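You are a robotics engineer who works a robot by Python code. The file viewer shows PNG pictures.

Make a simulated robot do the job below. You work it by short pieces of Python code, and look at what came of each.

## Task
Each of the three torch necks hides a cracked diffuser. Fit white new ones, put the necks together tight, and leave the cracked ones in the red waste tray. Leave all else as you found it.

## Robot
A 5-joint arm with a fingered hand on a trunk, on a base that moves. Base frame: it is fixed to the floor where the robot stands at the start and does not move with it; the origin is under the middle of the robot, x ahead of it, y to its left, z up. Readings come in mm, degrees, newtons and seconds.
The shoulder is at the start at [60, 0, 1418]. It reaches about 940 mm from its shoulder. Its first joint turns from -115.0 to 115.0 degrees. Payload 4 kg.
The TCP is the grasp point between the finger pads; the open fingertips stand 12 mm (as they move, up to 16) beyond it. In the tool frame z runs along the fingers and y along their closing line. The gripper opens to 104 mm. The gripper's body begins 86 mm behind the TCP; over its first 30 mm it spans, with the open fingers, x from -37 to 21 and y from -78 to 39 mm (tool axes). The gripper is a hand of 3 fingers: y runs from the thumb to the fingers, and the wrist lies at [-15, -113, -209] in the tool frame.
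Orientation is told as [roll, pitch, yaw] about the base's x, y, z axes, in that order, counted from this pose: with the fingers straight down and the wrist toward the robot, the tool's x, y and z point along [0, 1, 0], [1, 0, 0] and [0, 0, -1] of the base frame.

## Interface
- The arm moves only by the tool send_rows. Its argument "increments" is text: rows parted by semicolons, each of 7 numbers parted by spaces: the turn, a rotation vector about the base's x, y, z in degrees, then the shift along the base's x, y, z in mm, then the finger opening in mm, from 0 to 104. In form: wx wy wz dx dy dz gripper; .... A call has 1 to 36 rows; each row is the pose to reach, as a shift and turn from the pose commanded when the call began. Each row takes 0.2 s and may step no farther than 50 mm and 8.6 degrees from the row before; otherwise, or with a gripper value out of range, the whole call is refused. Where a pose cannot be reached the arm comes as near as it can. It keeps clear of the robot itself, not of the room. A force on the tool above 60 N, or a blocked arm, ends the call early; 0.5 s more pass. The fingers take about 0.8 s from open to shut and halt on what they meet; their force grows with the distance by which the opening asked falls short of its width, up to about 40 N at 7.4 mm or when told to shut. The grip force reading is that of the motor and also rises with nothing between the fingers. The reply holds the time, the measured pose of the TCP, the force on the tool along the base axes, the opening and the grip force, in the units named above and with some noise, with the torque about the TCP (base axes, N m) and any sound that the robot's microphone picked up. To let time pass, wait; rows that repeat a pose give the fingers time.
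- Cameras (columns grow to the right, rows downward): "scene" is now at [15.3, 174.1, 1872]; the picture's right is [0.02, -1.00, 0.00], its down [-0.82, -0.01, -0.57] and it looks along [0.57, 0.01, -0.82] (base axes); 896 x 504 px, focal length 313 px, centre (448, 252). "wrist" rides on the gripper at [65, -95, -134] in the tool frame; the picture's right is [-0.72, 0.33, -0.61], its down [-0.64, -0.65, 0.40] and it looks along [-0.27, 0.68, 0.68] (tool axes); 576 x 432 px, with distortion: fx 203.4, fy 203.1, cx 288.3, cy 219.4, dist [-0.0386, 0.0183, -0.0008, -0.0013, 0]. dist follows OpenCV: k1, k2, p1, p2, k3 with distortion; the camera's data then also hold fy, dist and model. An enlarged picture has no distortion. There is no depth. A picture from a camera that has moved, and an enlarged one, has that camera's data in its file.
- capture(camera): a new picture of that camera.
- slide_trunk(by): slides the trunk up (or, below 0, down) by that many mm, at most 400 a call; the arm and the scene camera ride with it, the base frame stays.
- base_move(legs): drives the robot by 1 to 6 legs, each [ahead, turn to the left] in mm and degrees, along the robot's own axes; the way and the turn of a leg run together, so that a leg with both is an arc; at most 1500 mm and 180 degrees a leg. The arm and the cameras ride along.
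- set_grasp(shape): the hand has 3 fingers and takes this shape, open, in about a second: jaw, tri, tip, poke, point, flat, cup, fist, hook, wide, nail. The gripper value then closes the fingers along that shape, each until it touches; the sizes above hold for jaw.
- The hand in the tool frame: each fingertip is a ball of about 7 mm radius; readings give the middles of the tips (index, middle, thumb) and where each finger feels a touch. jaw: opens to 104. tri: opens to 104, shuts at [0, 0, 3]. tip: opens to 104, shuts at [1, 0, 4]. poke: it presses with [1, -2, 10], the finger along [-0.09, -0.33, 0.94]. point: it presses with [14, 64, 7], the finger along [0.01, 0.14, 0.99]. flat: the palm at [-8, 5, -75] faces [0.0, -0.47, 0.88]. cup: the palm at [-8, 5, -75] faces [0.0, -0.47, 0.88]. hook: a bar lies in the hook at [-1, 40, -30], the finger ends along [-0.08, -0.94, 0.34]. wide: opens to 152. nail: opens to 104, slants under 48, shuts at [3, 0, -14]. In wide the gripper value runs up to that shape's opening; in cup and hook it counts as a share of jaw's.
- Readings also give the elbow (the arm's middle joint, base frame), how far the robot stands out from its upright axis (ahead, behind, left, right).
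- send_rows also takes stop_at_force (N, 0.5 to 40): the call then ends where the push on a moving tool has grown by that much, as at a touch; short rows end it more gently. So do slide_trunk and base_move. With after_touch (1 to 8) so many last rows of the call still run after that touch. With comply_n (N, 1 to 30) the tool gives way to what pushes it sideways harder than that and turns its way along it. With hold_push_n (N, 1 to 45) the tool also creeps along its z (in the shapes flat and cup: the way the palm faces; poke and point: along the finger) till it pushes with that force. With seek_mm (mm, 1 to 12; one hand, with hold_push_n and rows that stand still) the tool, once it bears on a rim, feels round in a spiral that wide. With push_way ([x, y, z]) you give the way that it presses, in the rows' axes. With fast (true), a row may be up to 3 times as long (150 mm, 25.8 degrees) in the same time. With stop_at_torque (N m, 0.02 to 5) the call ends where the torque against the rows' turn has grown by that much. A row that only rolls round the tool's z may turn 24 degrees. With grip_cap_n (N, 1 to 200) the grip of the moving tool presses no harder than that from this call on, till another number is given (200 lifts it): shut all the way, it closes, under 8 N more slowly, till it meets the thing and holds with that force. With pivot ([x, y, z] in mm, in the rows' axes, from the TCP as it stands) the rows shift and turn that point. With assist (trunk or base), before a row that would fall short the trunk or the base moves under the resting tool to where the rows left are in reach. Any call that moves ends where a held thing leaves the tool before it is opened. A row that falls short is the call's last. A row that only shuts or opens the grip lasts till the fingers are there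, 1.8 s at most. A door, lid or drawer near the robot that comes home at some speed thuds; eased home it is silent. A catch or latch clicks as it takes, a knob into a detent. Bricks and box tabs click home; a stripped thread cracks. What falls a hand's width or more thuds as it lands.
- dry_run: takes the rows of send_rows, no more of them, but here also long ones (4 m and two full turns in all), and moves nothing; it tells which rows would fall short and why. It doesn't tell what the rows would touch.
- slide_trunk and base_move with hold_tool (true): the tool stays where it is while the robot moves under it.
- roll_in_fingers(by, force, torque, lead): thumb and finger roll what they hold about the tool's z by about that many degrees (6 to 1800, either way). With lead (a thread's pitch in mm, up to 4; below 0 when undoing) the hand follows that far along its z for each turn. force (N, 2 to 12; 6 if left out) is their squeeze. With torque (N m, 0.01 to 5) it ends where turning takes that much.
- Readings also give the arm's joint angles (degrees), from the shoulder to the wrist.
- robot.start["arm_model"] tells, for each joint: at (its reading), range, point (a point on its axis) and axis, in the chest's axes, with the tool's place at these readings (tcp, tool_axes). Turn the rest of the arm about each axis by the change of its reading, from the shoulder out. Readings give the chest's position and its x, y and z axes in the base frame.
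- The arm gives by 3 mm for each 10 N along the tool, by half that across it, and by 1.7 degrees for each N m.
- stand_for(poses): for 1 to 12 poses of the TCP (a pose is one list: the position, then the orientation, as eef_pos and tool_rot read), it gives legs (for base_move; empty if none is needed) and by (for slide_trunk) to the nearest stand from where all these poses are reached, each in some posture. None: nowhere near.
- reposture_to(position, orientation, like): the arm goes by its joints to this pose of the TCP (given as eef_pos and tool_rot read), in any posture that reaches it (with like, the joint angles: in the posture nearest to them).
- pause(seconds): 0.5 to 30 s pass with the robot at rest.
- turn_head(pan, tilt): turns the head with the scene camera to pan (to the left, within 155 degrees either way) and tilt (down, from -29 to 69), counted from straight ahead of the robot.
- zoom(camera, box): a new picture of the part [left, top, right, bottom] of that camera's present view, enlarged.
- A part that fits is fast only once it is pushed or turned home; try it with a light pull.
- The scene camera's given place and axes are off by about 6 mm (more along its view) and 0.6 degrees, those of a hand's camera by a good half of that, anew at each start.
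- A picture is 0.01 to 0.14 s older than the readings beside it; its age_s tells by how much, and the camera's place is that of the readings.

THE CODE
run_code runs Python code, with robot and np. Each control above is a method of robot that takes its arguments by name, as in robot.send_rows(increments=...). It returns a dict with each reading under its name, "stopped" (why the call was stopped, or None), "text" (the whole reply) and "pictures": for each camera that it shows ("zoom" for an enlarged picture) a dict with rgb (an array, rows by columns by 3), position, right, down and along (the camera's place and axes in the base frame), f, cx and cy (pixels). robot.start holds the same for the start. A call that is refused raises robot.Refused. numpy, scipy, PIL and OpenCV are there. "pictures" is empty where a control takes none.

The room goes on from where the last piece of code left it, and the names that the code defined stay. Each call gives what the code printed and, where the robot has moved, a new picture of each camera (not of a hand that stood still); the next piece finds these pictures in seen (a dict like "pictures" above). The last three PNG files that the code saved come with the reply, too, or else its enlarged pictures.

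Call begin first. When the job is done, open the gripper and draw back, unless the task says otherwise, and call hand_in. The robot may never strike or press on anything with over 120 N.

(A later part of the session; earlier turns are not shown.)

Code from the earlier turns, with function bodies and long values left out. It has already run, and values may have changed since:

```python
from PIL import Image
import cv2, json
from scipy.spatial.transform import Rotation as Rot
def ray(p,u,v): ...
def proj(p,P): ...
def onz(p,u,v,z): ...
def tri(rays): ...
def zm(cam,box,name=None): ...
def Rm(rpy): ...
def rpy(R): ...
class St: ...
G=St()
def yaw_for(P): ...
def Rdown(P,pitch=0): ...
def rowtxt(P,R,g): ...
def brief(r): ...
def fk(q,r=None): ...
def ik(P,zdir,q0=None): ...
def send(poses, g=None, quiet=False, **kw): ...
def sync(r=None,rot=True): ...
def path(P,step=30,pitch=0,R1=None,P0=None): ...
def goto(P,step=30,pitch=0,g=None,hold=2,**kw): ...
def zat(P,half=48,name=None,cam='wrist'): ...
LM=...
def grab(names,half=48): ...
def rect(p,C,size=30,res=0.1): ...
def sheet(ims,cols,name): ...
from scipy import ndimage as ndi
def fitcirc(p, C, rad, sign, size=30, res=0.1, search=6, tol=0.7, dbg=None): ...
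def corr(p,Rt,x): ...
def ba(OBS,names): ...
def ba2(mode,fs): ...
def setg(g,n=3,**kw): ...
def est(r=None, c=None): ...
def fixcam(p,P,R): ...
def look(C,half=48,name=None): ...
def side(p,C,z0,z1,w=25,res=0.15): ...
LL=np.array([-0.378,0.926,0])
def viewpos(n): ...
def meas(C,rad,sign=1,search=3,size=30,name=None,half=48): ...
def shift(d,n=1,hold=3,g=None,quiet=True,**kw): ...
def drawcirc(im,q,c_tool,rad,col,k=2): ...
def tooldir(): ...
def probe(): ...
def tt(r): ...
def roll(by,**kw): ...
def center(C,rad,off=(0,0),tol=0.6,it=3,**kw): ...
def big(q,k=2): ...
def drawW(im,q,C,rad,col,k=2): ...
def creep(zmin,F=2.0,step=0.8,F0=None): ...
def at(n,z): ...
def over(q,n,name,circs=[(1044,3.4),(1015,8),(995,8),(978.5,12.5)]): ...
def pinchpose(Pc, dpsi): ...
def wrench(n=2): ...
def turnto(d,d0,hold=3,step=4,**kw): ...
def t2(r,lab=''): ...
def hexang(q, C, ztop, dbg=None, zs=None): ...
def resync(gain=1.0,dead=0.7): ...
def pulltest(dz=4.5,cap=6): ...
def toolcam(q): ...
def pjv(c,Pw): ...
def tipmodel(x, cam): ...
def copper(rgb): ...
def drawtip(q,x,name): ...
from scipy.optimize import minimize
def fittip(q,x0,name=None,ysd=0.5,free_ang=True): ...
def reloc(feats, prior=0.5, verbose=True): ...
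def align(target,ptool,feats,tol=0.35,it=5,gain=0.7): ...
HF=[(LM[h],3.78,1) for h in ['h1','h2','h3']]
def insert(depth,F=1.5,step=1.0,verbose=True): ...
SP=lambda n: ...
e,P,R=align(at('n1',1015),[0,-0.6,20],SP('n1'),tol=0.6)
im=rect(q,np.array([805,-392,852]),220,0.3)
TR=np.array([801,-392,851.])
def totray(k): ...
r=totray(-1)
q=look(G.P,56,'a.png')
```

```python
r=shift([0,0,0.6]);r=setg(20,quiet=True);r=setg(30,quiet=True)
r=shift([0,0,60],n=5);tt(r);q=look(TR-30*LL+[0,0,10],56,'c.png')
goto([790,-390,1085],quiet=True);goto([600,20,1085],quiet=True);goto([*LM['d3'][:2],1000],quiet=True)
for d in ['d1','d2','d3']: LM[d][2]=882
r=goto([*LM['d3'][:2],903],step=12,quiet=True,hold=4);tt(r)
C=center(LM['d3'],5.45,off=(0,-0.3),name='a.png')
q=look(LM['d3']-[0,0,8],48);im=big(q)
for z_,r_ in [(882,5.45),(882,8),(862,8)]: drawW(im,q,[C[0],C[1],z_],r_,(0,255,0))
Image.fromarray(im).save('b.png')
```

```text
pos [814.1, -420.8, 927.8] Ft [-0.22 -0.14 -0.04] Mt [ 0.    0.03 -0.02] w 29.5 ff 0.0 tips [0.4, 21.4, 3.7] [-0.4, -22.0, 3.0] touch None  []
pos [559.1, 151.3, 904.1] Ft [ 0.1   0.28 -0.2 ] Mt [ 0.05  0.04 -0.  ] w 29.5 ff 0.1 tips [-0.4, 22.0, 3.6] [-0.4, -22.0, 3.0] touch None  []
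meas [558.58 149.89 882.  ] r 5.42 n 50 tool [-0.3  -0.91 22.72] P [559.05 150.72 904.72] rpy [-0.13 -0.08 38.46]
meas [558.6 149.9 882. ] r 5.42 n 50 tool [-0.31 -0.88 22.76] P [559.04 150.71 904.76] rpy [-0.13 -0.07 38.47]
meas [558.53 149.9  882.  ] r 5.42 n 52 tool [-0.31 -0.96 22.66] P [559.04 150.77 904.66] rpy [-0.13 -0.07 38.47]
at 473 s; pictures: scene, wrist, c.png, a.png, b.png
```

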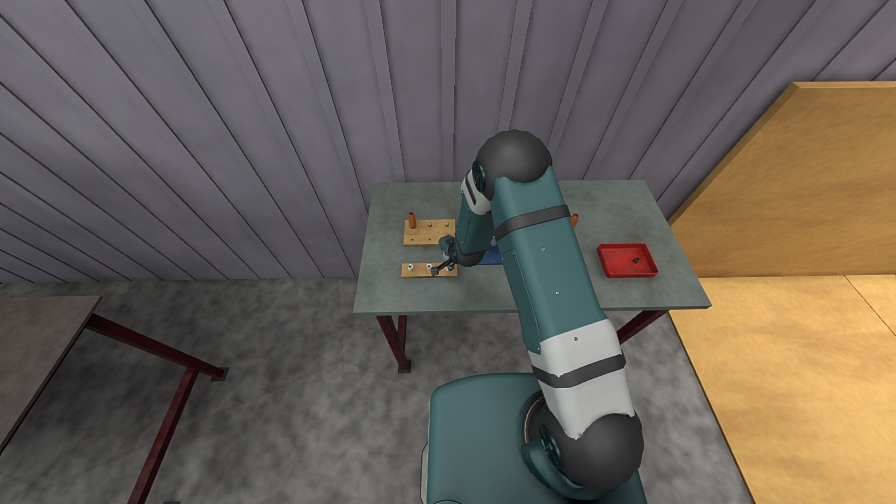

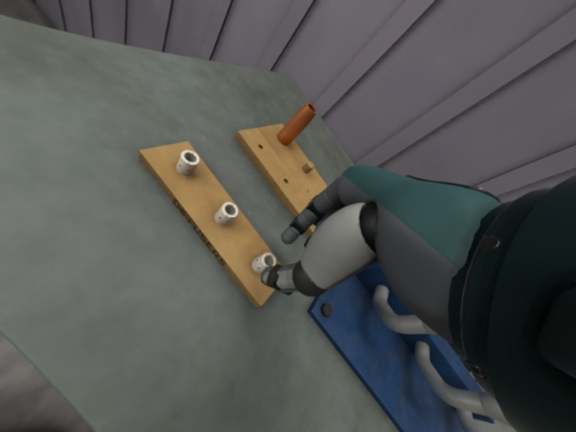

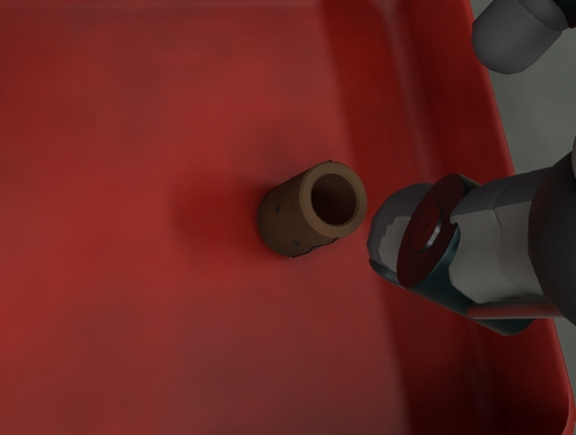

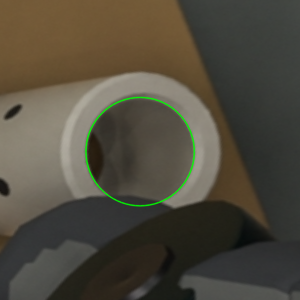

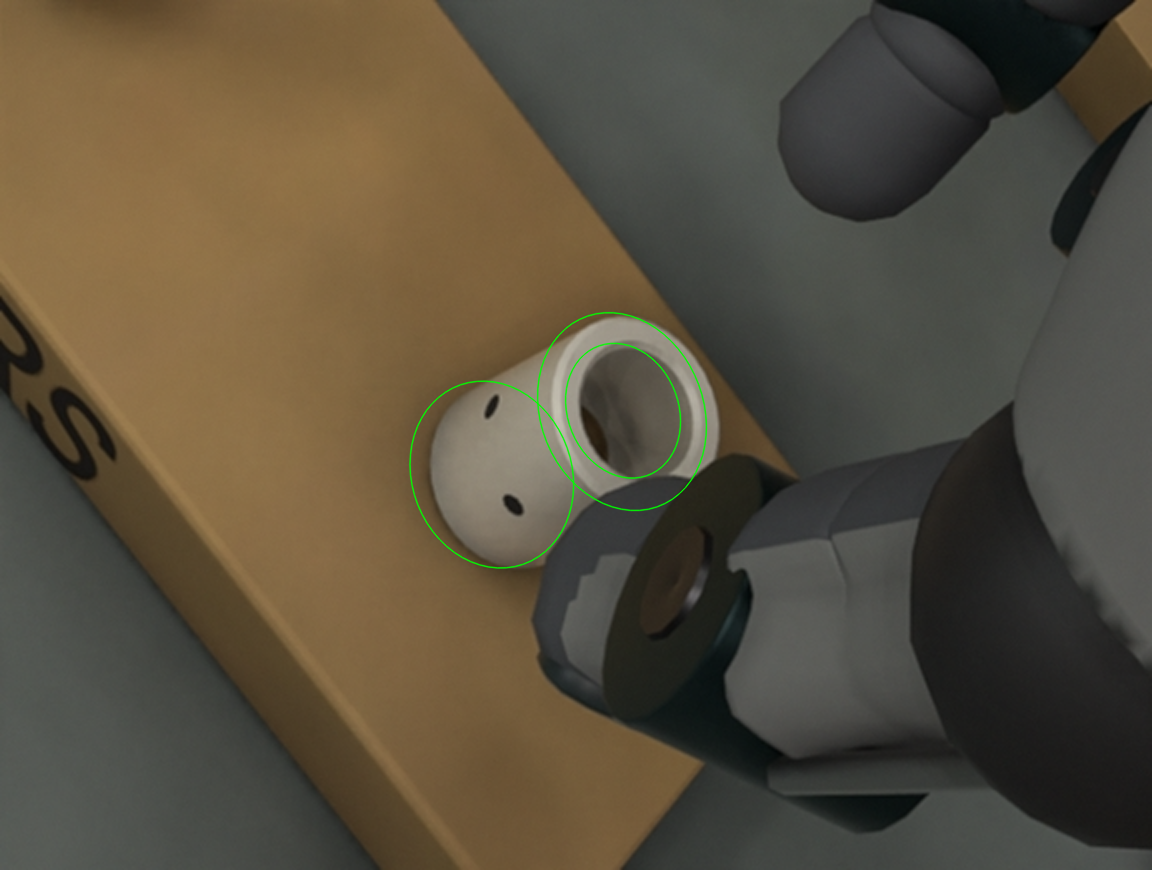

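```python
C=center(LM['d3'],5.45,off=(0,-0.3),it=2,tol=0.8)
P,R=est()
r=shift([0,0,879-P[2]],n=5,stop_at_force=3);tt(r)
C2,P,R,o=meas(LM['d3'],5.45,name='c.png')
r=setg(22,quiet=True);r=setg(0,n=4,grip_cap_n=6,quiet=True);tt(r)
r=shift([0,0,30],n=8,stop_at_force=3);tt(r)
q=look(G.P-[0,0,8],48,'a.png')
```

```text
meas [559.62 149.34 882.  ] r 5.43 n 57 tool [-0.27 -0.02 22.88] P [559.4  149.59 904.88] rpy [-0.14 -0.07 38.46]
pos [559.3, 148.2, 879.8] Ft [-0.06  0.43  0.11] Mt [ 0.02  0.02 -0.03] w 29.5 ff 0.1 tips [-0.4, 22.0, 3.6] [-0.4, -22.0, 3.0] touch None  []
meas [558.73 149.81 882.  ] r 5.42 n 64 tool [ 1.29  0.62 -3.31] P [559.06 148.41 878.7 ] rpy [-0.23 -0.   38.42]
pos [559.3, 148.2, 880.0] Ft [ 0.15  0.03 -0.15] Mt [-0.    0.   -0.01] w 11.1 ff 5.8 tips [0.3, 13.5, 4.4] [-0.1, -12.0, 3.0] touch [[-0.3, 7.8, 3.8], None, [1.0, -7.4, 3.3]]  []
pos [560.0, 148.0, 907.8] Ft [-0.06 -0.01  0.33] Mt [ 0.02 -0.02  0.02] w 11.1 ff 6.2 tips [0.3, 13.5, 4.4] [-0.1, -12.0, 3.0] touch [[0.3, 8.7, 4.2], None, [1.1, -6.6, 3.3]]  []
at 480 s; pictures: scene, wrist, c.png, a.png
```

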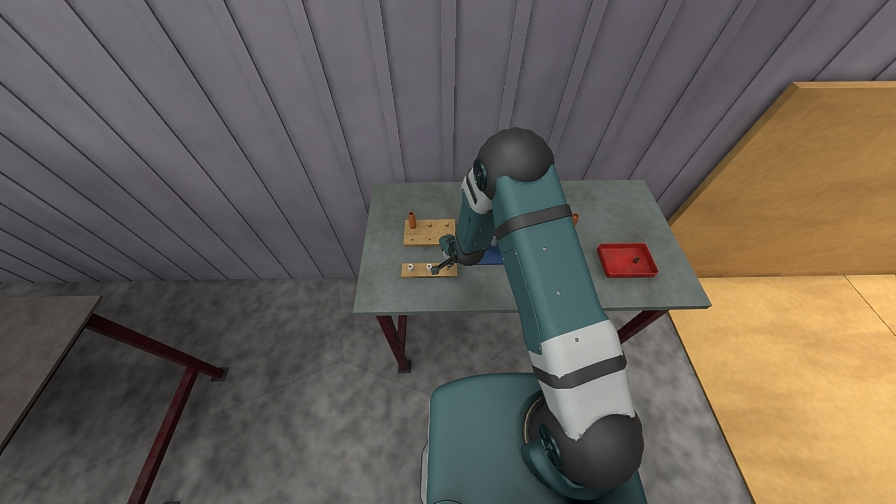

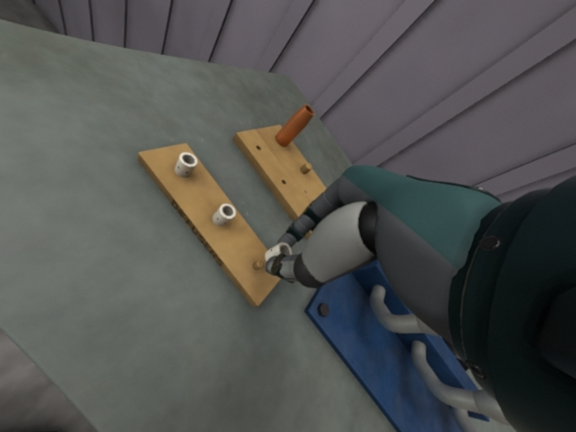

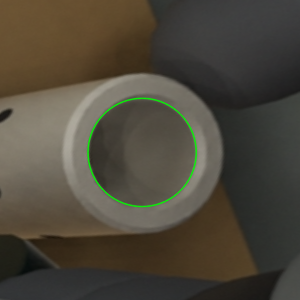

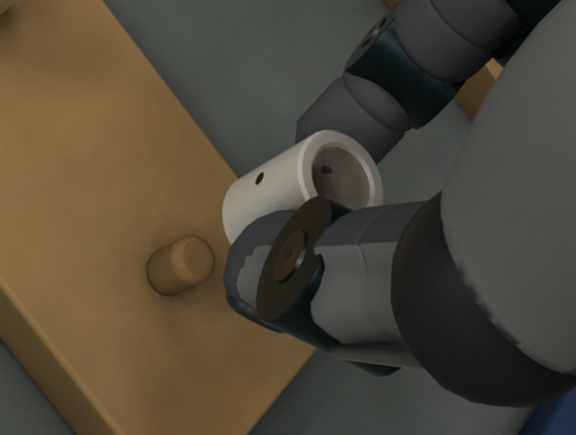

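```python
def difmodel(x,cam,L=20):
    Rr=Rot.from_euler('xy',x[3:5],degrees=True).as_matrix();o=np.array(x[:3])
    T=lambda V:o+np.asarray(V,float)@Rr.T
    cd=Rr.T@(cam-o);ang=np.arctan2(cd[1],cd[0]);S=[]
    def arc(r,z,a0,a1,n): b=ang+np.linspace(a0,a1,n);return T(np.c_[r*np.cos(b),r*np.sin(b),np.full(n,z)])
    S.append(arc(5.45,0.5,-1.5,1.5,20))      # inner edge, near side
    S.append(arc(5.45,0.5,1.7,4.6,20))
    S.append(arc(7.95,0.6,np.pi-1.5,np.pi+1.5,30))   # far outer silhouette
    S.append(arc(8,0.6,-1.4,1.4,20))
    for sg in [1,-1]:
        b=ang+sg*(np.pi/2-8/np.hypot(*cd[:2]));S.append(T(np.c_[np.full(25,8*np.cos(b)),np.full(25,8*np.sin(b)),np.linspace(1,L-1,25)]))
    S.append(arc(8,L-0.6,-1.45,1.45,30))
    return S,T([0,0,L])
def fitdif(q,x0,name=None,ysd=0.4):
    c=toolcam(q);lg=np.log(ndi.gaussian_filter(q['rgb'].astype(float),(0.6,0.6,0)).sum(-1)+15)
    def prep(sg):
        gy,gx=np.gradient(ndi.gaussian_filter(lg,sg));return gx*max(1,sg)/0.08,gy*max(1,sg)/0.08
    def score(x,g_):
        S,_=difmodel(x,c['position']);tot=0
        for s_ in S:
            uv=pjv(c,s_);d=np.gradient(uv,axis=0);n=np.c_[-d[:,1],d[:,0]];n/=np.linalg.norm(n,axis=1)[:,None]
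            tot+=np.tanh(np.abs(ndi.map_coordinates(g_[0],uv.T[::-1],order=1)*n[:,0]+ndi.map_coordinates(g_[1],uv.T[::-1],order=1)*n[:,1])/1.5).sum()
        return -tot/10+0.1*(((x[1]-x0[1])/ysd)**2+((x[2]-x0[2])/2)**2+(x[3]/5)**2+(x[4]/8)**2)
    GG=prep(2.5);G1=prep(1.0)
    cands=sorted([(score(np.array([x0[0]+dx,x0[1],x0[2]+dz,tx,ty]),GG),dx,dz,tx,ty) for dx in np.arange(-2,2.1,0.5) for dz in np.arange(-2,2.1,0.66) for tx in [-4,0,4] for ty in [-6,0,6]])[:4]
    outs=[]
    for _,dx,dz,tx,ty in cands:
        x=np.array([x0[0]+dx,x0[1],x0[2]+dz,tx,ty])
        for g_ in [GG,G1]:
            o=minimize(score,x,args=(g_,),method='Nelder-Mead',options=dict(initial_simplex=np.vstack([x,x+np.diag([.4,.4,.4,1.5,1.5])]),xatol=0.03,fatol=0.004,maxfev=350));x=o.x
        outs.append((o.fun,x))
    f,x=min(outs,key=lambda t:t[0]);S,e=difmodel(x,c['position'])
    if name:
        im=big(q,3)
        for s_ in S: cv2.polylines(im,[((pjv(c,s_)*3+1)*16).astype(np.int32)],False,(0,255,0),1,cv2.LINE_AA,4)
        uv=(pjv(c,np.array(x[:3])+[0,0,10])*3).astype(int);u0=max(0,uv[0]-450);v0=max(0,uv[1]-330)
        Image.fromarray(im[v0:v0+660,u0:u0+900]).save(name)
    print('dif',x,'score %.1f'%f,'bottom',e);return x,e
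def ymid(n=3):
    Y=[]
    for i in range(n):
        r=robot.pause(seconds=0.5);G.r=r;t=r.get('touch')
        if t and t[0] and t[2]: Y.append((np.array(t[0])+np.array(t[2]))/2)
    f=np.array(r['fingertips']);print('touch mid',np.mean(Y,0),'tips mid',(f[0]+f[2])/2);return 0.5*(np.mean(Y,0)[1]+(f[0,1]+f[2,1])/2)
goto([G.P[0],G.P[1],1070],step=25,quiet=True);goto(at('n1',1070),step=25,quiet=True);r=goto(at('n1',1052),step=6,quiet=True,hold=4)
ym=ymid()
q=look(G.P-[0,0,15],48);xd,ed=fitdif(q,[1,ym,-3],'a.png')
o=meas(at('n1',1015),5.0,sign=-1,name='b.png')
```

```text
touch mid [0.55 0.13 3.15] tips mid [ 0.25 -0.7   3.7 ]
dif [ 1.22 -0.18 -3.84  1.24  0.1 ] score -10.2 bottom [ 1.26 -0.62 16.15]
meas [ 669.86   33.45 1015.  ] r 4.96 n 48 tool [ 0.81 -1.5  37.89] P [ 671.42   33.29 1052.9 ] rpy [-0.12 -0.18 21.71]
at 487 s; pictures: scene, wrist, a.png, b.png
```

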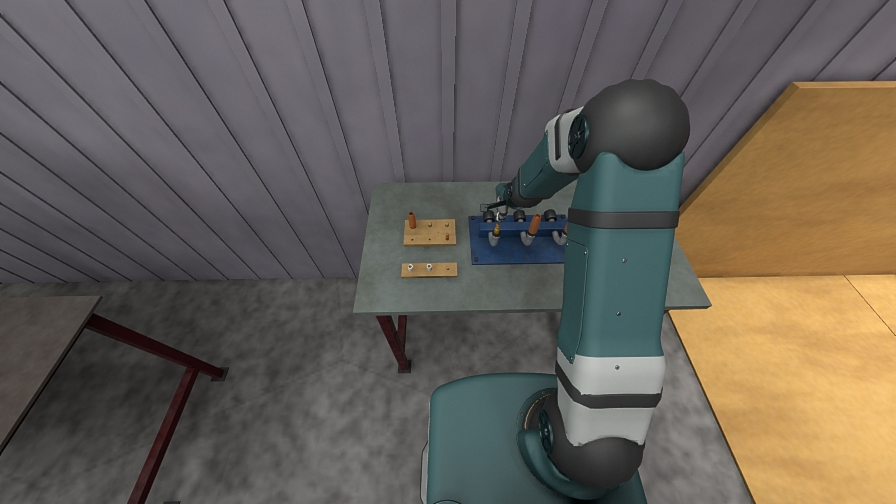

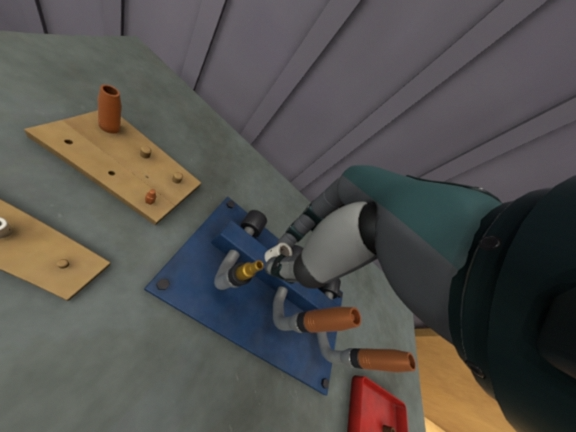

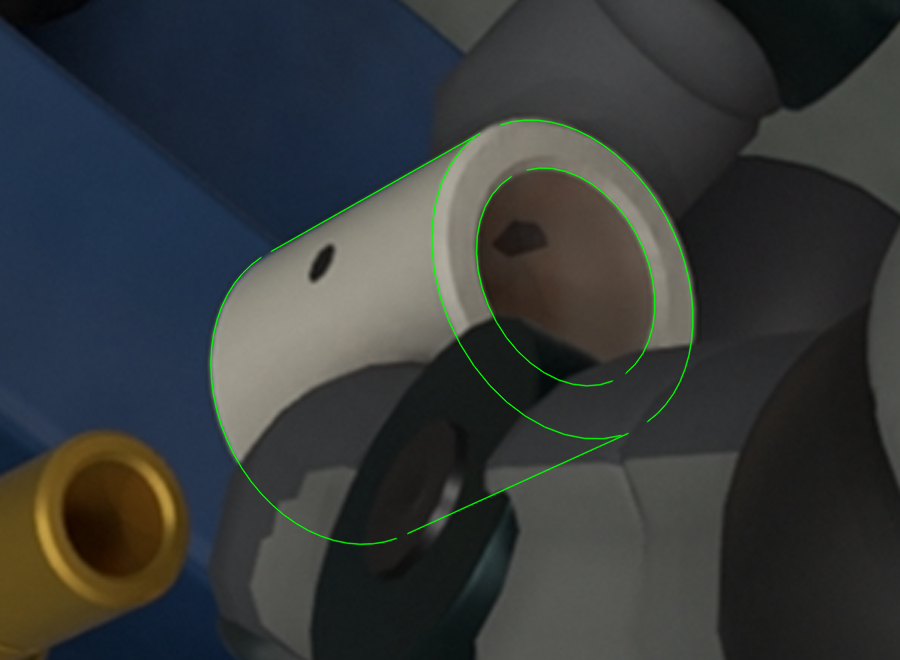

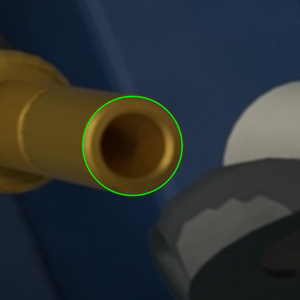

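```python
vp=viewpos('n1')
goto([vp[0],vp[1],1060],quiet=True);goto(vp+[0,0,-25],pitch=-20,hold=4,quiet=True)
q=look(at('n1',1000),48,'b.png');Image.fromarray(side(q,LM['n1'],970,1025,w=18,res=0.06)).save('a.png');print(q['position'])
```

```text
[ 444.23  -18.08 1025.99]
at 490 s; pictures: scene, wrist, b.png, a.png
```

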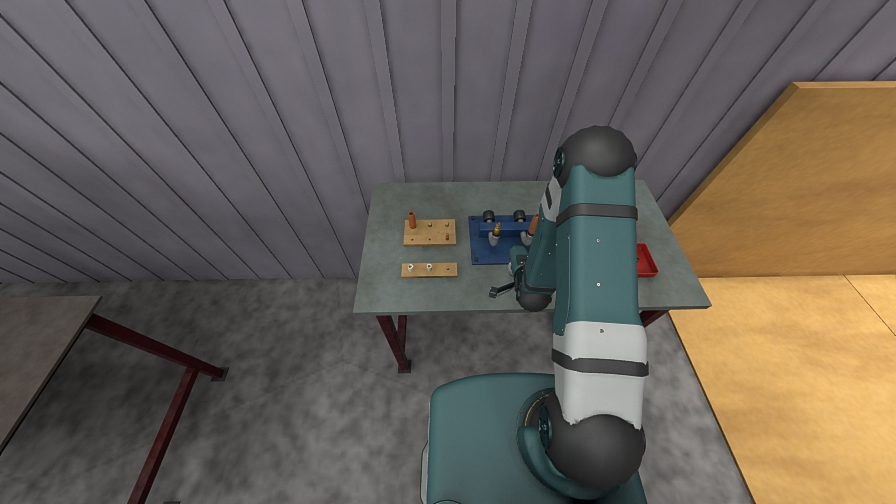

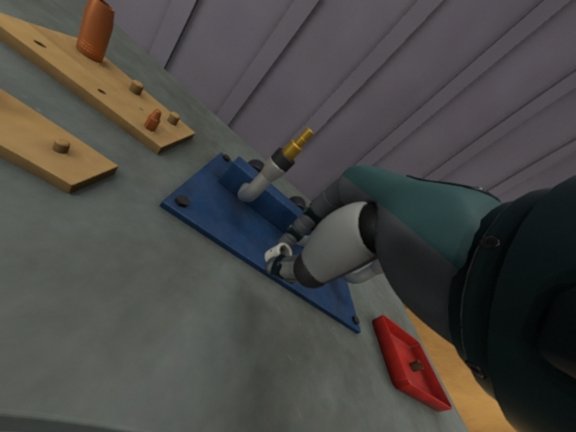

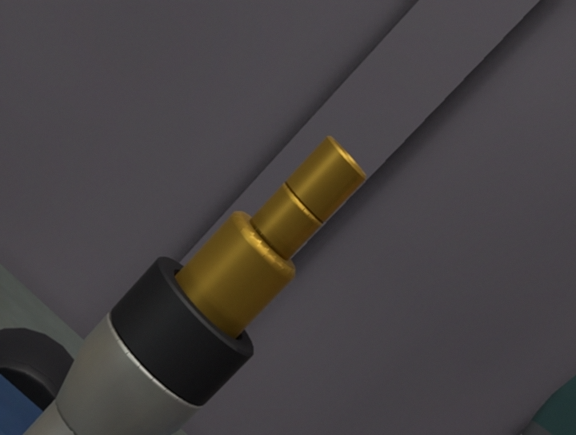

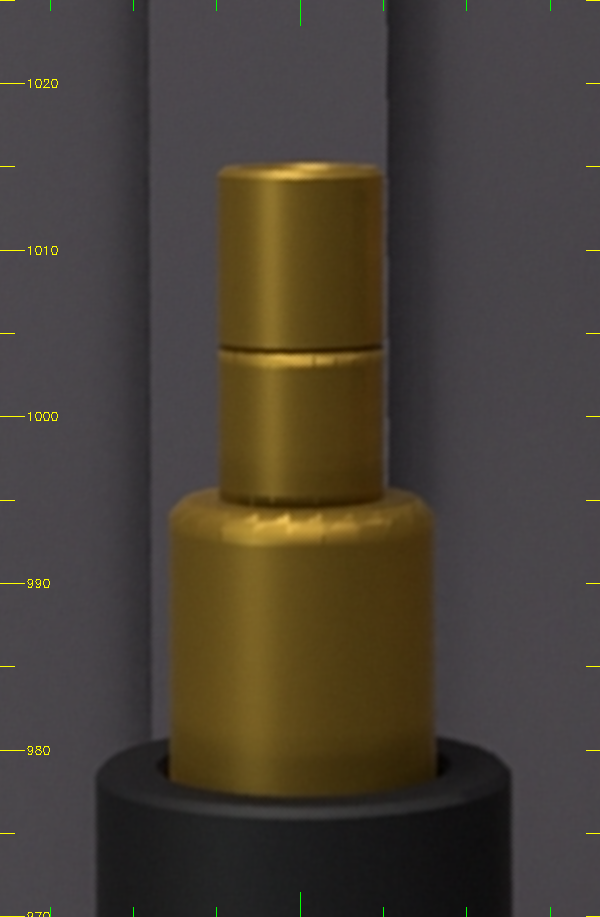

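```python
def neckmodel(C,cam,parts):
    cd=cam[:2]-C[:2];ang=np.arctan2(cd[1],cd[0]);D=np.hypot(*cd);S=[]
    def arc(r,z,a0,a1,n): b=ang+np.linspace(a0,a1,n);return np.c_[C[0]+r*np.cos(b),C[1]+r*np.sin(b),np.full(n,z+C[2])]
    def sil(r,z0,z1,n):
        for sg in [1,-1]:
            b=ang+sg*(np.pi/2-r/D);S.append(np.c_[np.full(n,C[0]+r*np.cos(b)),np.full(n,C[1]+r*np.sin(b)),C[2]+np.linspace(z0,z1,n)])
    S.append(arc(LIP[0],LIP[1],-1.1,1.1,30));sil(8,982,993,20)
    if 's' in parts:
        sil(5,1004.5,1014,16);S.append(arc(4.9,1014.7,np.pi-1.5,np.pi+1.5,24))
    return S
LIP=[8.45,978.6]
def fitneck(q,n,parts='s',name=None,zsd=0.4):
    f=ndi.gaussian_filter(q['rgb'].astype(float),(0.6,0.6,0));yel=np.clip((f[...,1]-f[...,2])/30,0,1.0)*np.clip(((f[...,1]+1)/(f[...,0]+1)-0.55)/0.1,0,1)
    def prep(sg):
        gy,gx=np.gradient(ndi.gaussian_filter(yel,sg));return gx*sg/0.2,gy*sg/0.2
    C0=np.array([LM[n][0],LM[n][1],0.])
    def score(x,g_):
        tot=0
        for s_ in neckmodel(C0+x,q['position'],parts):
            uv=pjv(q,s_);d=np.gradient(uv,axis=0);nn=np.c_[-d[:,1],d[:,0]];nn/=np.linalg.norm(nn,axis=1)[:,None]
            tot+=np.tanh(np.abs(ndi.map_coordinates(g_[0],uv.T[::-1],order=1)*nn[:,0]+ndi.map_coordinates(g_[1],uv.T[::-1],order=1)*nn[:,1])/1.5).sum()
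        return -tot/10+0.1*(x[2]/zsd)**2
    GG=prep(2.5);G1=prep(1.2)
    _,dx,dy=min((score(np.array([dx,dy,0]),GG),dx,dy) for dx in np.arange(-3,3.1,0.4) for dy in np.arange(-3,3.1,0.4))
    x=np.array([dx,dy,0.])
    for g_ in [GG,G1]:
        o=minimize(score,x,args=(g_,),method='Nelder-Mead',options=dict(initial_simplex=np.vstack([x,x+np.eye(3)*.3]),xatol=0.02,fatol=0.003,maxfev=200));x=o.x
    if name:
        im=big(q,2)
        for s_ in neckmodel(C0+x,q['position'],parts): cv2.polylines(im,[((pjv(q,s_)*2+.5)*16).astype(np.int32)],False,(0,255,0),1,cv2.LINE_AA,4)
        Image.fromarray(im).save(name)
    return x,o.fun
goto([vp[0],vp[1],1060],quiet=True);goto(at('n1',1062),quiet=True)
for z_ in [1054,1046,1040]:
    r=goto(at('n1',z_),step=4,quiet=True,hold=4)
    q=look(at('n1',1005),48)
    print(z_,q['P'],fitneck(q,'n1','s','a.png'),fitneck(q,'n1',''))
    o=fitcirc(q,at('n1',1014.5),5.0,-1,search=3);print('    top',None if o is None else (o[0]-at('n1',1014.5),o[1:]))
    qq=look(LM['n2'],48);o=fitcirc(qq,LM['n2'],7.45,1,search=4);print('    n2',None if o is None else (o[0]-LM['n2'],o[1:]))
```

```text
1054 [ 671.26   33.6  1055.44] (array([-0.35,  0.07, -0.39]), np.float64(-7.439702876064833)) (array([-0.15,  0.01, -0.03]), np.float64(-4.355019299659457))
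    top (array([-0.78,  0.09,  0.  ]), (np.float64(4.941222706465856), np.int64(44)))
    n2 (array([-0.7 ,  0.19,  0.  ]), (np.float64(7.490158573051573), np.int64(65)))
1046 [ 671.89   33.23 1047.35] (array([-0.17, -0.27, -0.23]), np.float64(-6.636378962814886)) (array([-0.13, -0.29, -0.02]), np.float64(-4.320695483879413))
    top (array([-0.6 , -0.19,  0.  ]), (np.float64(5.041940293870762), np.int64(35)))
    n2 (array([-0.2 , -0.42,  0.  ]), (np.float64(7.519626466064259), np.int64(63)))
1040 [ 672.24   33.56 1041.3 ] (array([ 0.04,  0.05, -0.12]), np.float64(-5.75559218576434)) (array([-0.  ,  0.08, -0.03]), np.float64(-4.31549808618512))
    top (array([-0.16,  0.02,  0.  ]), (np.float64(5.393728621262358), np.int64(30)))
    n2 (array([-0.41,  0.29,  0.  ]), (np.float64(7.488620632639807), np.int64(60)))
at 497 s; pictures: scene, wrist, a.png
```

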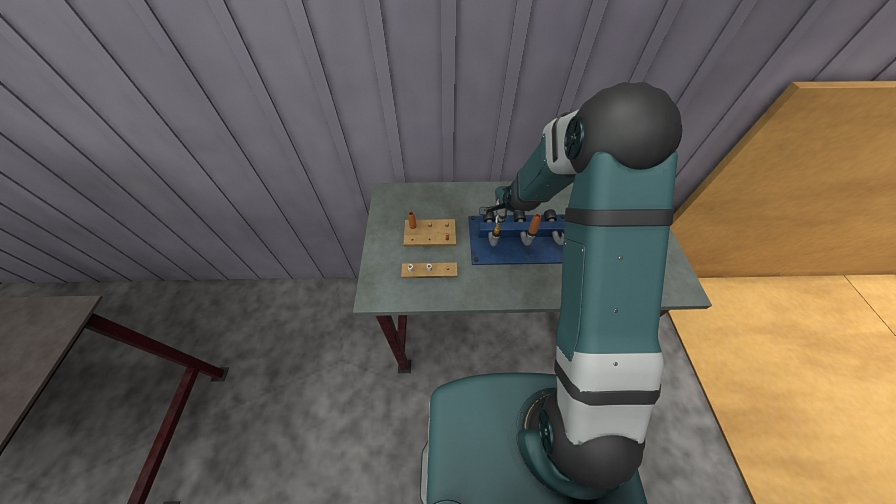

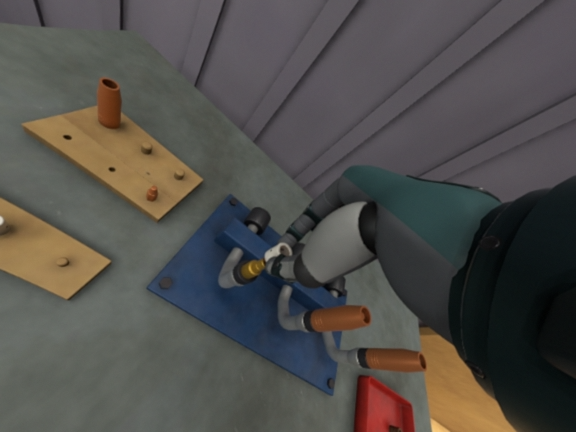

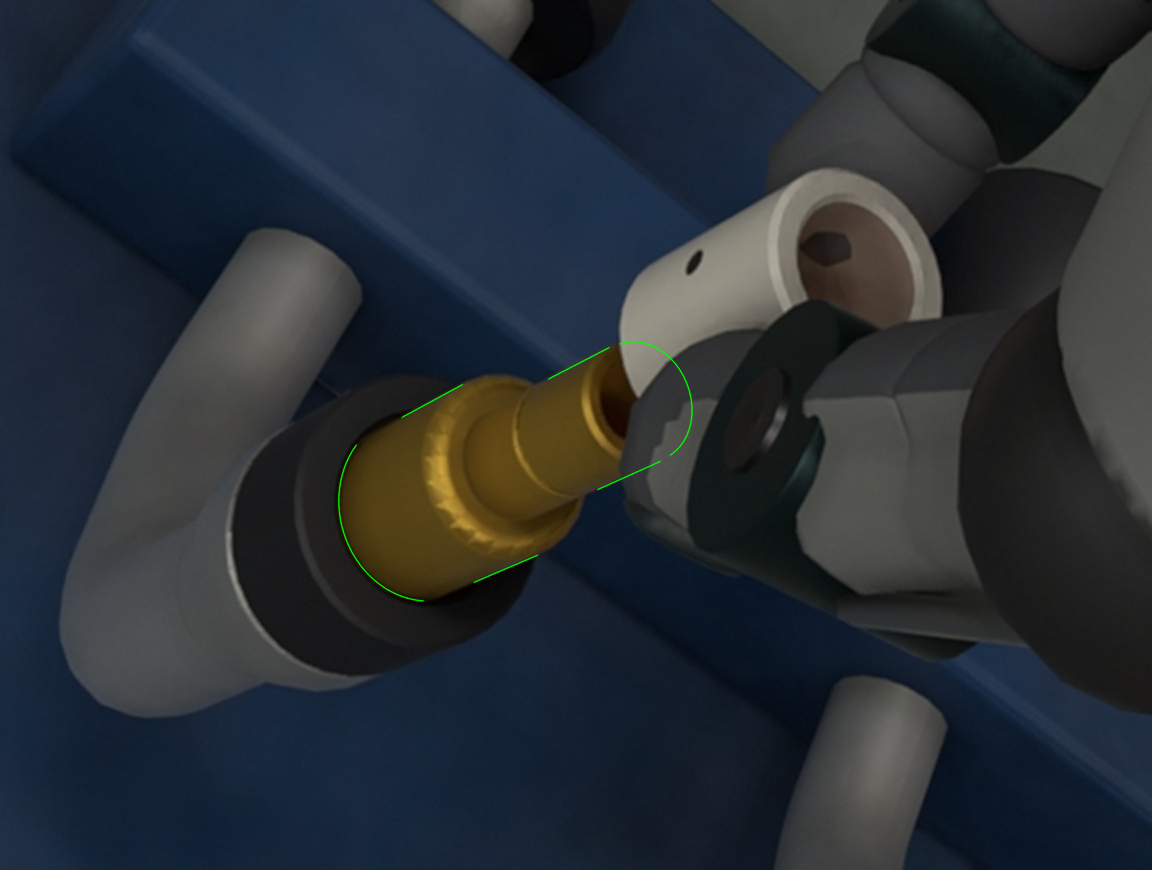

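```python
def neckerr(n,ptool,parts='s',name=None):
    q=look(at(n,1003),48);x,f=fitneck(q,n,parts,name)
    e=at(n,1015)+x-(q['P']+q['R']@np.array(ptool));print('  neck off',x,'sc %.1f'%f,'err',e,'P',q['P'])
    return e,q
def alignneck(n,ptool,gap=2.0,parts='s',tol=0.45,it=8):
    for i in range(it):
        e,q=neckerr(n,ptool,parts)
        dz=e[2]+gap
        if np.linalg.norm(e[:2])<tol and dz>-1.5: break
        if i==it-1: break
        g=0.7 if np.linalg.norm(e[:2])>tol else 0
        shift([e[0]*g,e[1]*g,min(0,dz)*0.7 if dz<-1.5 else (dz if dz>1 else 0)],n=2)
    return e,q
q=look(G.P-[0,0,15],48);xd,ed=fitdif(q,[1,ymid(),-3.5],'b.png')
e,q=alignneck('n1',ed)
r=insert(6,F=1.5)
e,q=neckerr('n1',ed,'','a.png')
```

```text
touch mid [0.63 0.73 3.37] tips mid [ 1.  -0.7  4.3]
dif [ 1.15  0.03 -3.73  1.38  0.1 ] score -10.2 bottom [ 1.19 -0.45 16.27]
  neck off [ 0.   -0.01 -0.11] sc -5.8 err [  0.22  -1.48 -10.13] P [ 672.24   33.55 1041.29]
  neck off [-0.1  -0.17 -0.08] sc -5.1 err [-0.36 -0.49 -3.67] P [ 672.7    32.43 1034.86]
  neck off [-1.01 -0.4  -0.06] sc -4.7 err [ 0.73 -0.22 -2.82] P [ 670.71   31.91 1034.02]
  neck off [ 0.68 -0.06 -0.06] sc -5.0 err [ 0.47 -0.25 -4.14] P [ 672.66   32.3  1035.35]
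  neck off [-1.21  0.26 -0.08] sc -4.8 err [-1.24  0.35 -1.37] P [ 672.47   32.02 1032.55]
  neck off [-0.1  -0.33 -0.05] sc -5.1 err [ 0.12 -0.21 -2.19] P [ 672.24   31.99 1033.41]
[(1032.7, [-0.6, -0.1, 0.2]), (1031.5, [-0.0, -0.1, -0.1]), (1030.0, [0.0, 0.2, -0.1]), (1027.7, [-0.0, 0.2, -0.3]), (1028.0, [-0.1, -0.2, 0.3]), (1028.0, [-0.1, 0.1, -0.3])]
pos [671.2, 31.7, 1028.0] Ft [-0.01  0.05 -0.16] Mt [0.   0.02 0.  ] w 12.2 ff 6.2 tips [0.5, 11.9, 3.7] [1.6, -13.4, 2.4] touch [[0.0, 7.6, 2.9], None, [1.0, -7.0, 2.9]]  []
  neck off [-0.12 -0.29 -0.05] sc -4.3 err [ 1.14 -0.39  2.97] P [ 671.2    32.2  1028.25]
at 511 s; pictures: scene, wrist, b.png, a.png
```

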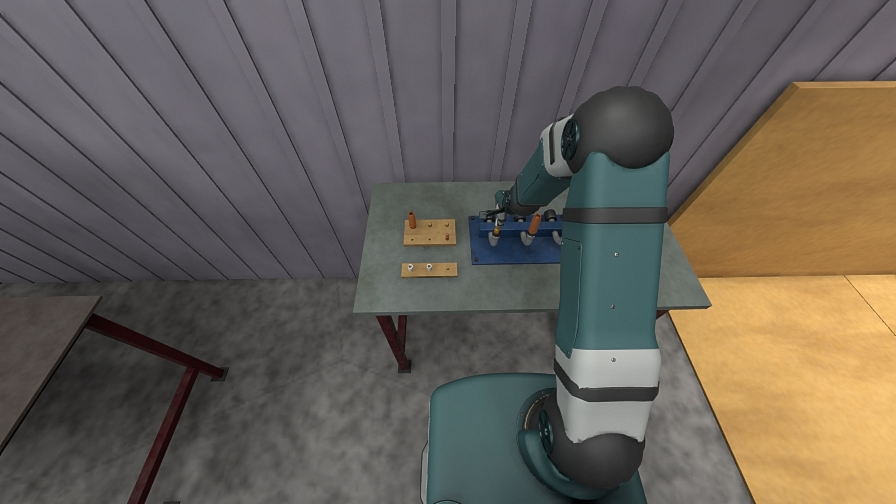

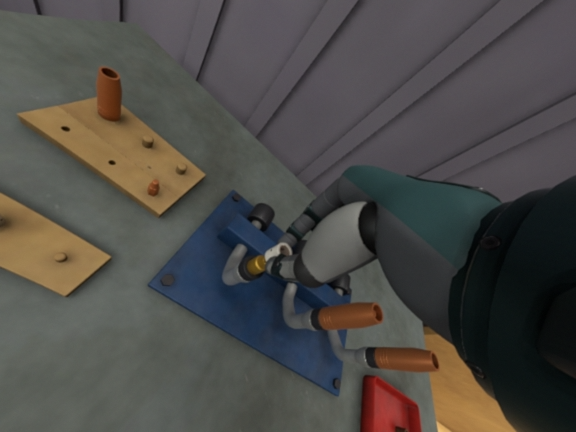

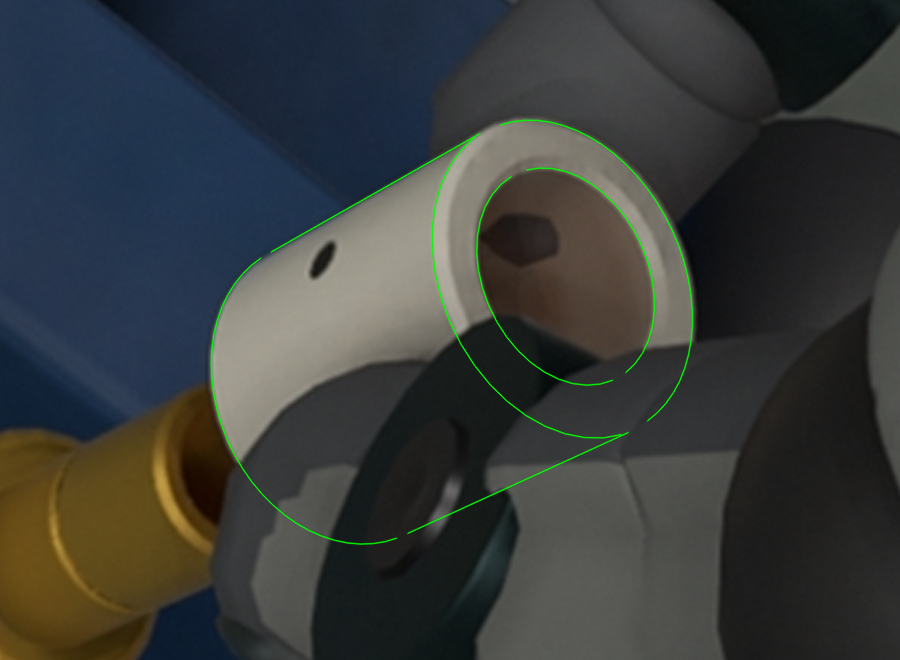

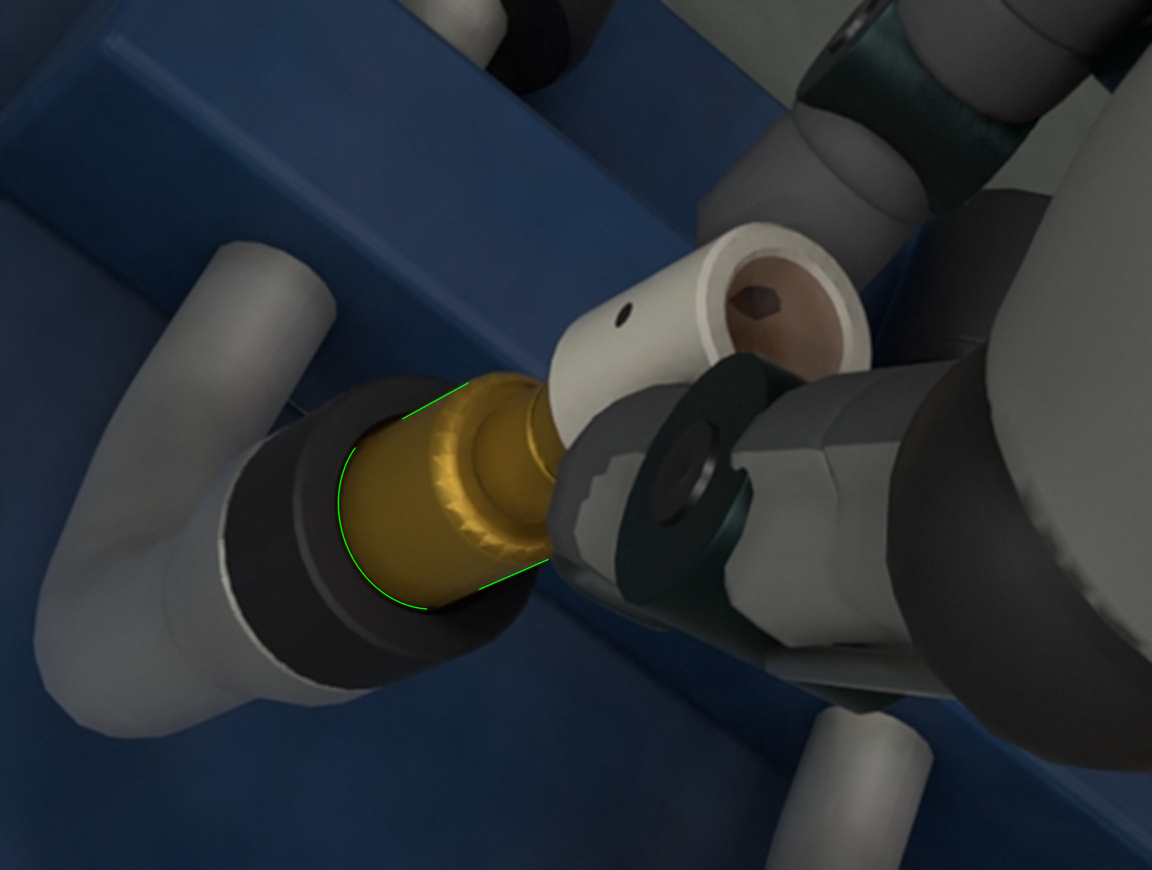

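```python
r=insert(22,F=2.0,step=1.5)
e,q=neckerr('n1',ed,'','a.png')
```

```text
[(1026.3, [-0.3, 0.4, 0.2]), (1025.5, [-0.2, 0.2, -0.1]), (1022.9, [0.5, -0.0, 0.1]), (1020.9, [-0.2, -0.1, -0.4]), (1019.3, [-0.3, 0.0, -0.3]), (1017.5, [-0.2, -0.1, -0.3]), (1016.8, [-0.3, 0.0, -0.6]), (1014.9, [-0.1, -0.3, 0.1]), (1013.6, [-0.1, -0.3, 0.0]), (1011.4, [-0.4, 0.0, 0.0]), (1010.3, [-0.2, -0.6, -1.5]), (1010.3, [-0.5, -0.7, -4.0])]
pos [670.8, 31.5, 1010.3] Ft [-0.36 -0.51 -3.83] Mt [-0.02 -0.01  0.02] w 12.2 ff 6.0 tips [0.5, 11.9, 3.7] [1.6, -13.4, 2.4] touch [[1.4, 7.8, 3.0], None, [1.0, -7.1, 3.7]]  []
  neck off [-0.24 -0.06 -0.02] sc -2.9 err [ 0.72  0.09 20.97] P [ 671.47   31.95 1010.28]
at 523 s; pictures: scene, wrist, a.png
```

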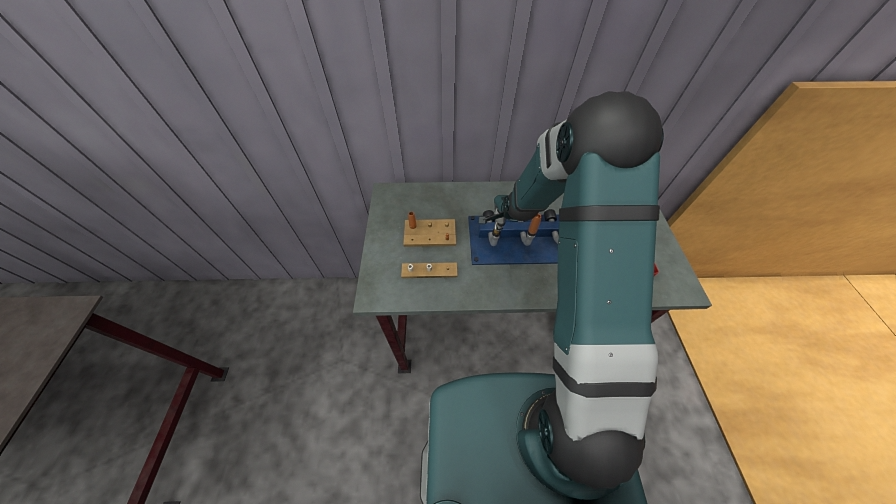

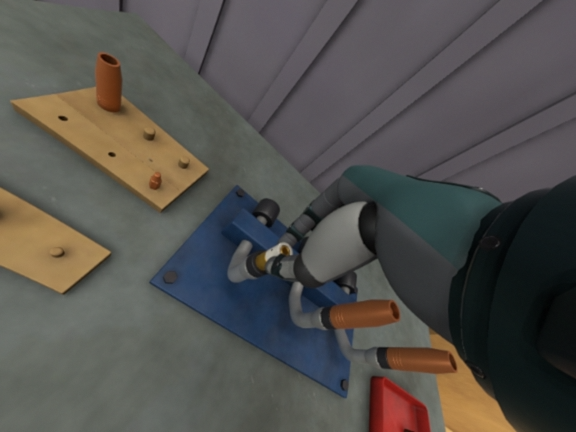

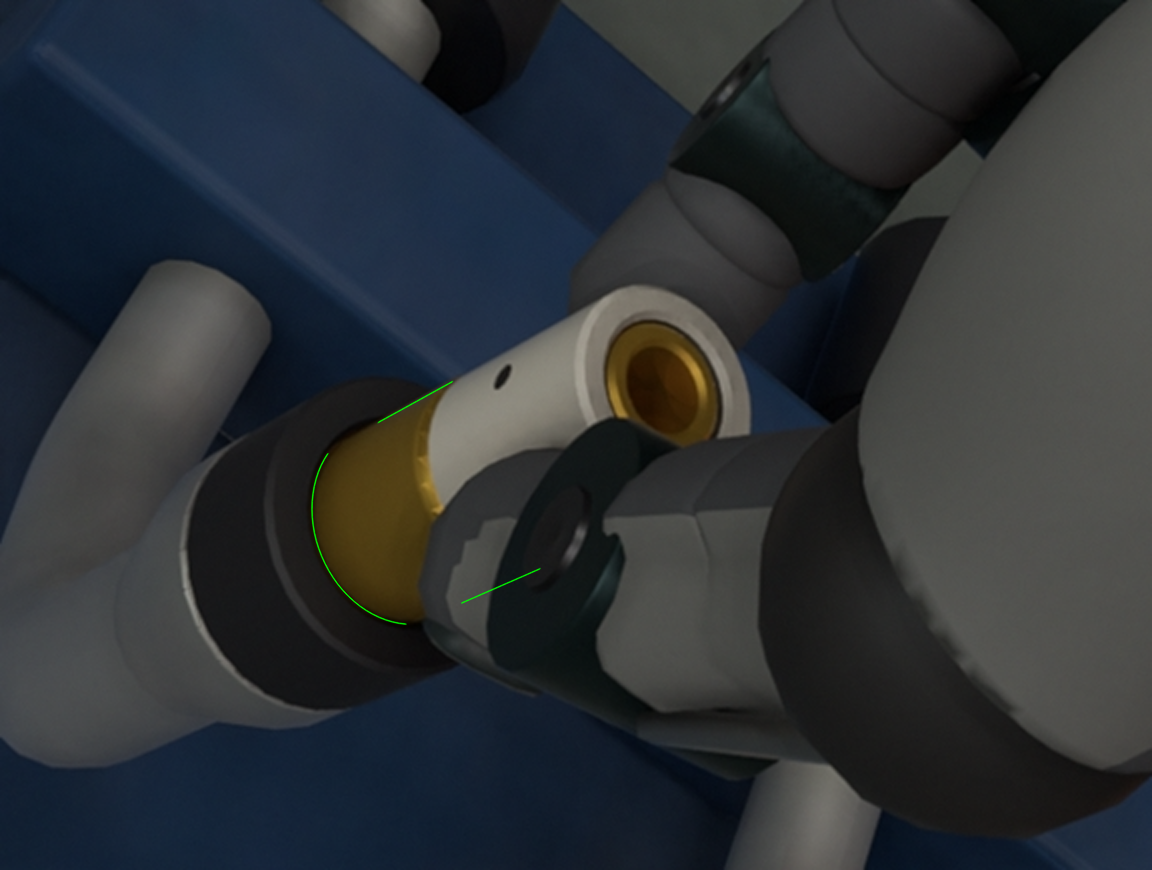

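```python
r=shift([0,0,1.2]);r=setg(20,quiet=True);r=setg(30,quiet=True);tt(r)
r=shift([0,0,1065-G.P[2]],n=6)
def fetchtip():
    goto([*LM['h3'][:2],1065],quiet=True,g=26);goto([*LM['h3'][:2],930],step=25,quiet=True);r=goto([*LM['h3'][:2],885],step=8,quiet=True,stop_at_force=3);tt(r)
    q=look(LM['h3']+[0,0,15],48);h=hexang(q,LM['h3'],882.4);print('hex',h,'yaw',G.r['tool_rot'][2])
    P,R=reloc(HF[:2]);r=shift([0,0,879.3-P[2]],n=2)
    e,P,R=align(LM['h3'],[0,-0.7,15],HF[:2],tol=0.6,it=4)
    r=setg(17,quiet=True);r=setg(0,n=4,grip_cap_n=7,quiet=True);tt(r)
    q=look(G.P-[0,0,10],48,'c.png')
    r=shift([0,0,25],n=8,stop_at_force=3);tt(r)
fetchtip()
q=look(G.P+[0,0,-12],48);xt,et=fittip(q,[0,ymid(),-3.3,0,0,0],'a.png')
```

```text
pos [670.9, 31.5, 1008.8] Ft [ 0.12 -0.17  0.04] Mt [ 0.01 -0.03 -0.02] w 30.2 ff 0.1 tips [0.5, 21.9, 3.2] [-0.1, -23.0, 3.1] touch None  []
pos [670.4, 195.0, 886.3] Ft [-0.18 -0.18  0.34] Mt [ 0.03 -0.    0.01] w 23.6 ff 0.1 tips [-0.1, 19.8, 3.7] [0.2, -20.8, 2.7] touch None  []
hex [  0.05  13.    -0.2    0.2  882.4 ] yaw 35.1
   reloc t [ 0.15 -0.27  0.53] n 2 res [0.14, 0.16]
   reloc t [-0.1  -0.25  0.4 ] n 2 res [0.14, 0.15]
 align err [ 0.22 -0.43 -0.13] z 879.7113733328167
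pos [671.1, 195.1, 878.7] Ft [ 0.09  0.19 -0.29] Mt [-0.   -0.01 -0.03] w 13.4 ff 7.1 tips [1.4, 11.4, 2.7] [1.1, -11.6, 2.9] touch [[0.4, 5.4, 2.6], None, [0.5, -5.7, 1.7]]  []
pos [670.1, 195.8, 904.1] Ft [-0.05 -0.18  0.12] Mt [-0.01 -0.01  0.02] w 13.5 ff 7.7 tips [1.4, 11.4, 2.7] [1.1, -11.6, 2.9] touch [[-0.2, 5.7, 3.3], None, [1.2, -5.8, 2.6]]  []
touch mid [ 0.13 -0.13  2.87] tips mid [ 0.1  -0.85  3.05]
tip [-0.67 -0.66 -3.35  1.8  -0.65 -1.62] score -9.6 stud end [-0.95 -1.46 22.13]
at 542 s; pictures: scene, wrist, c.png, a.png
```

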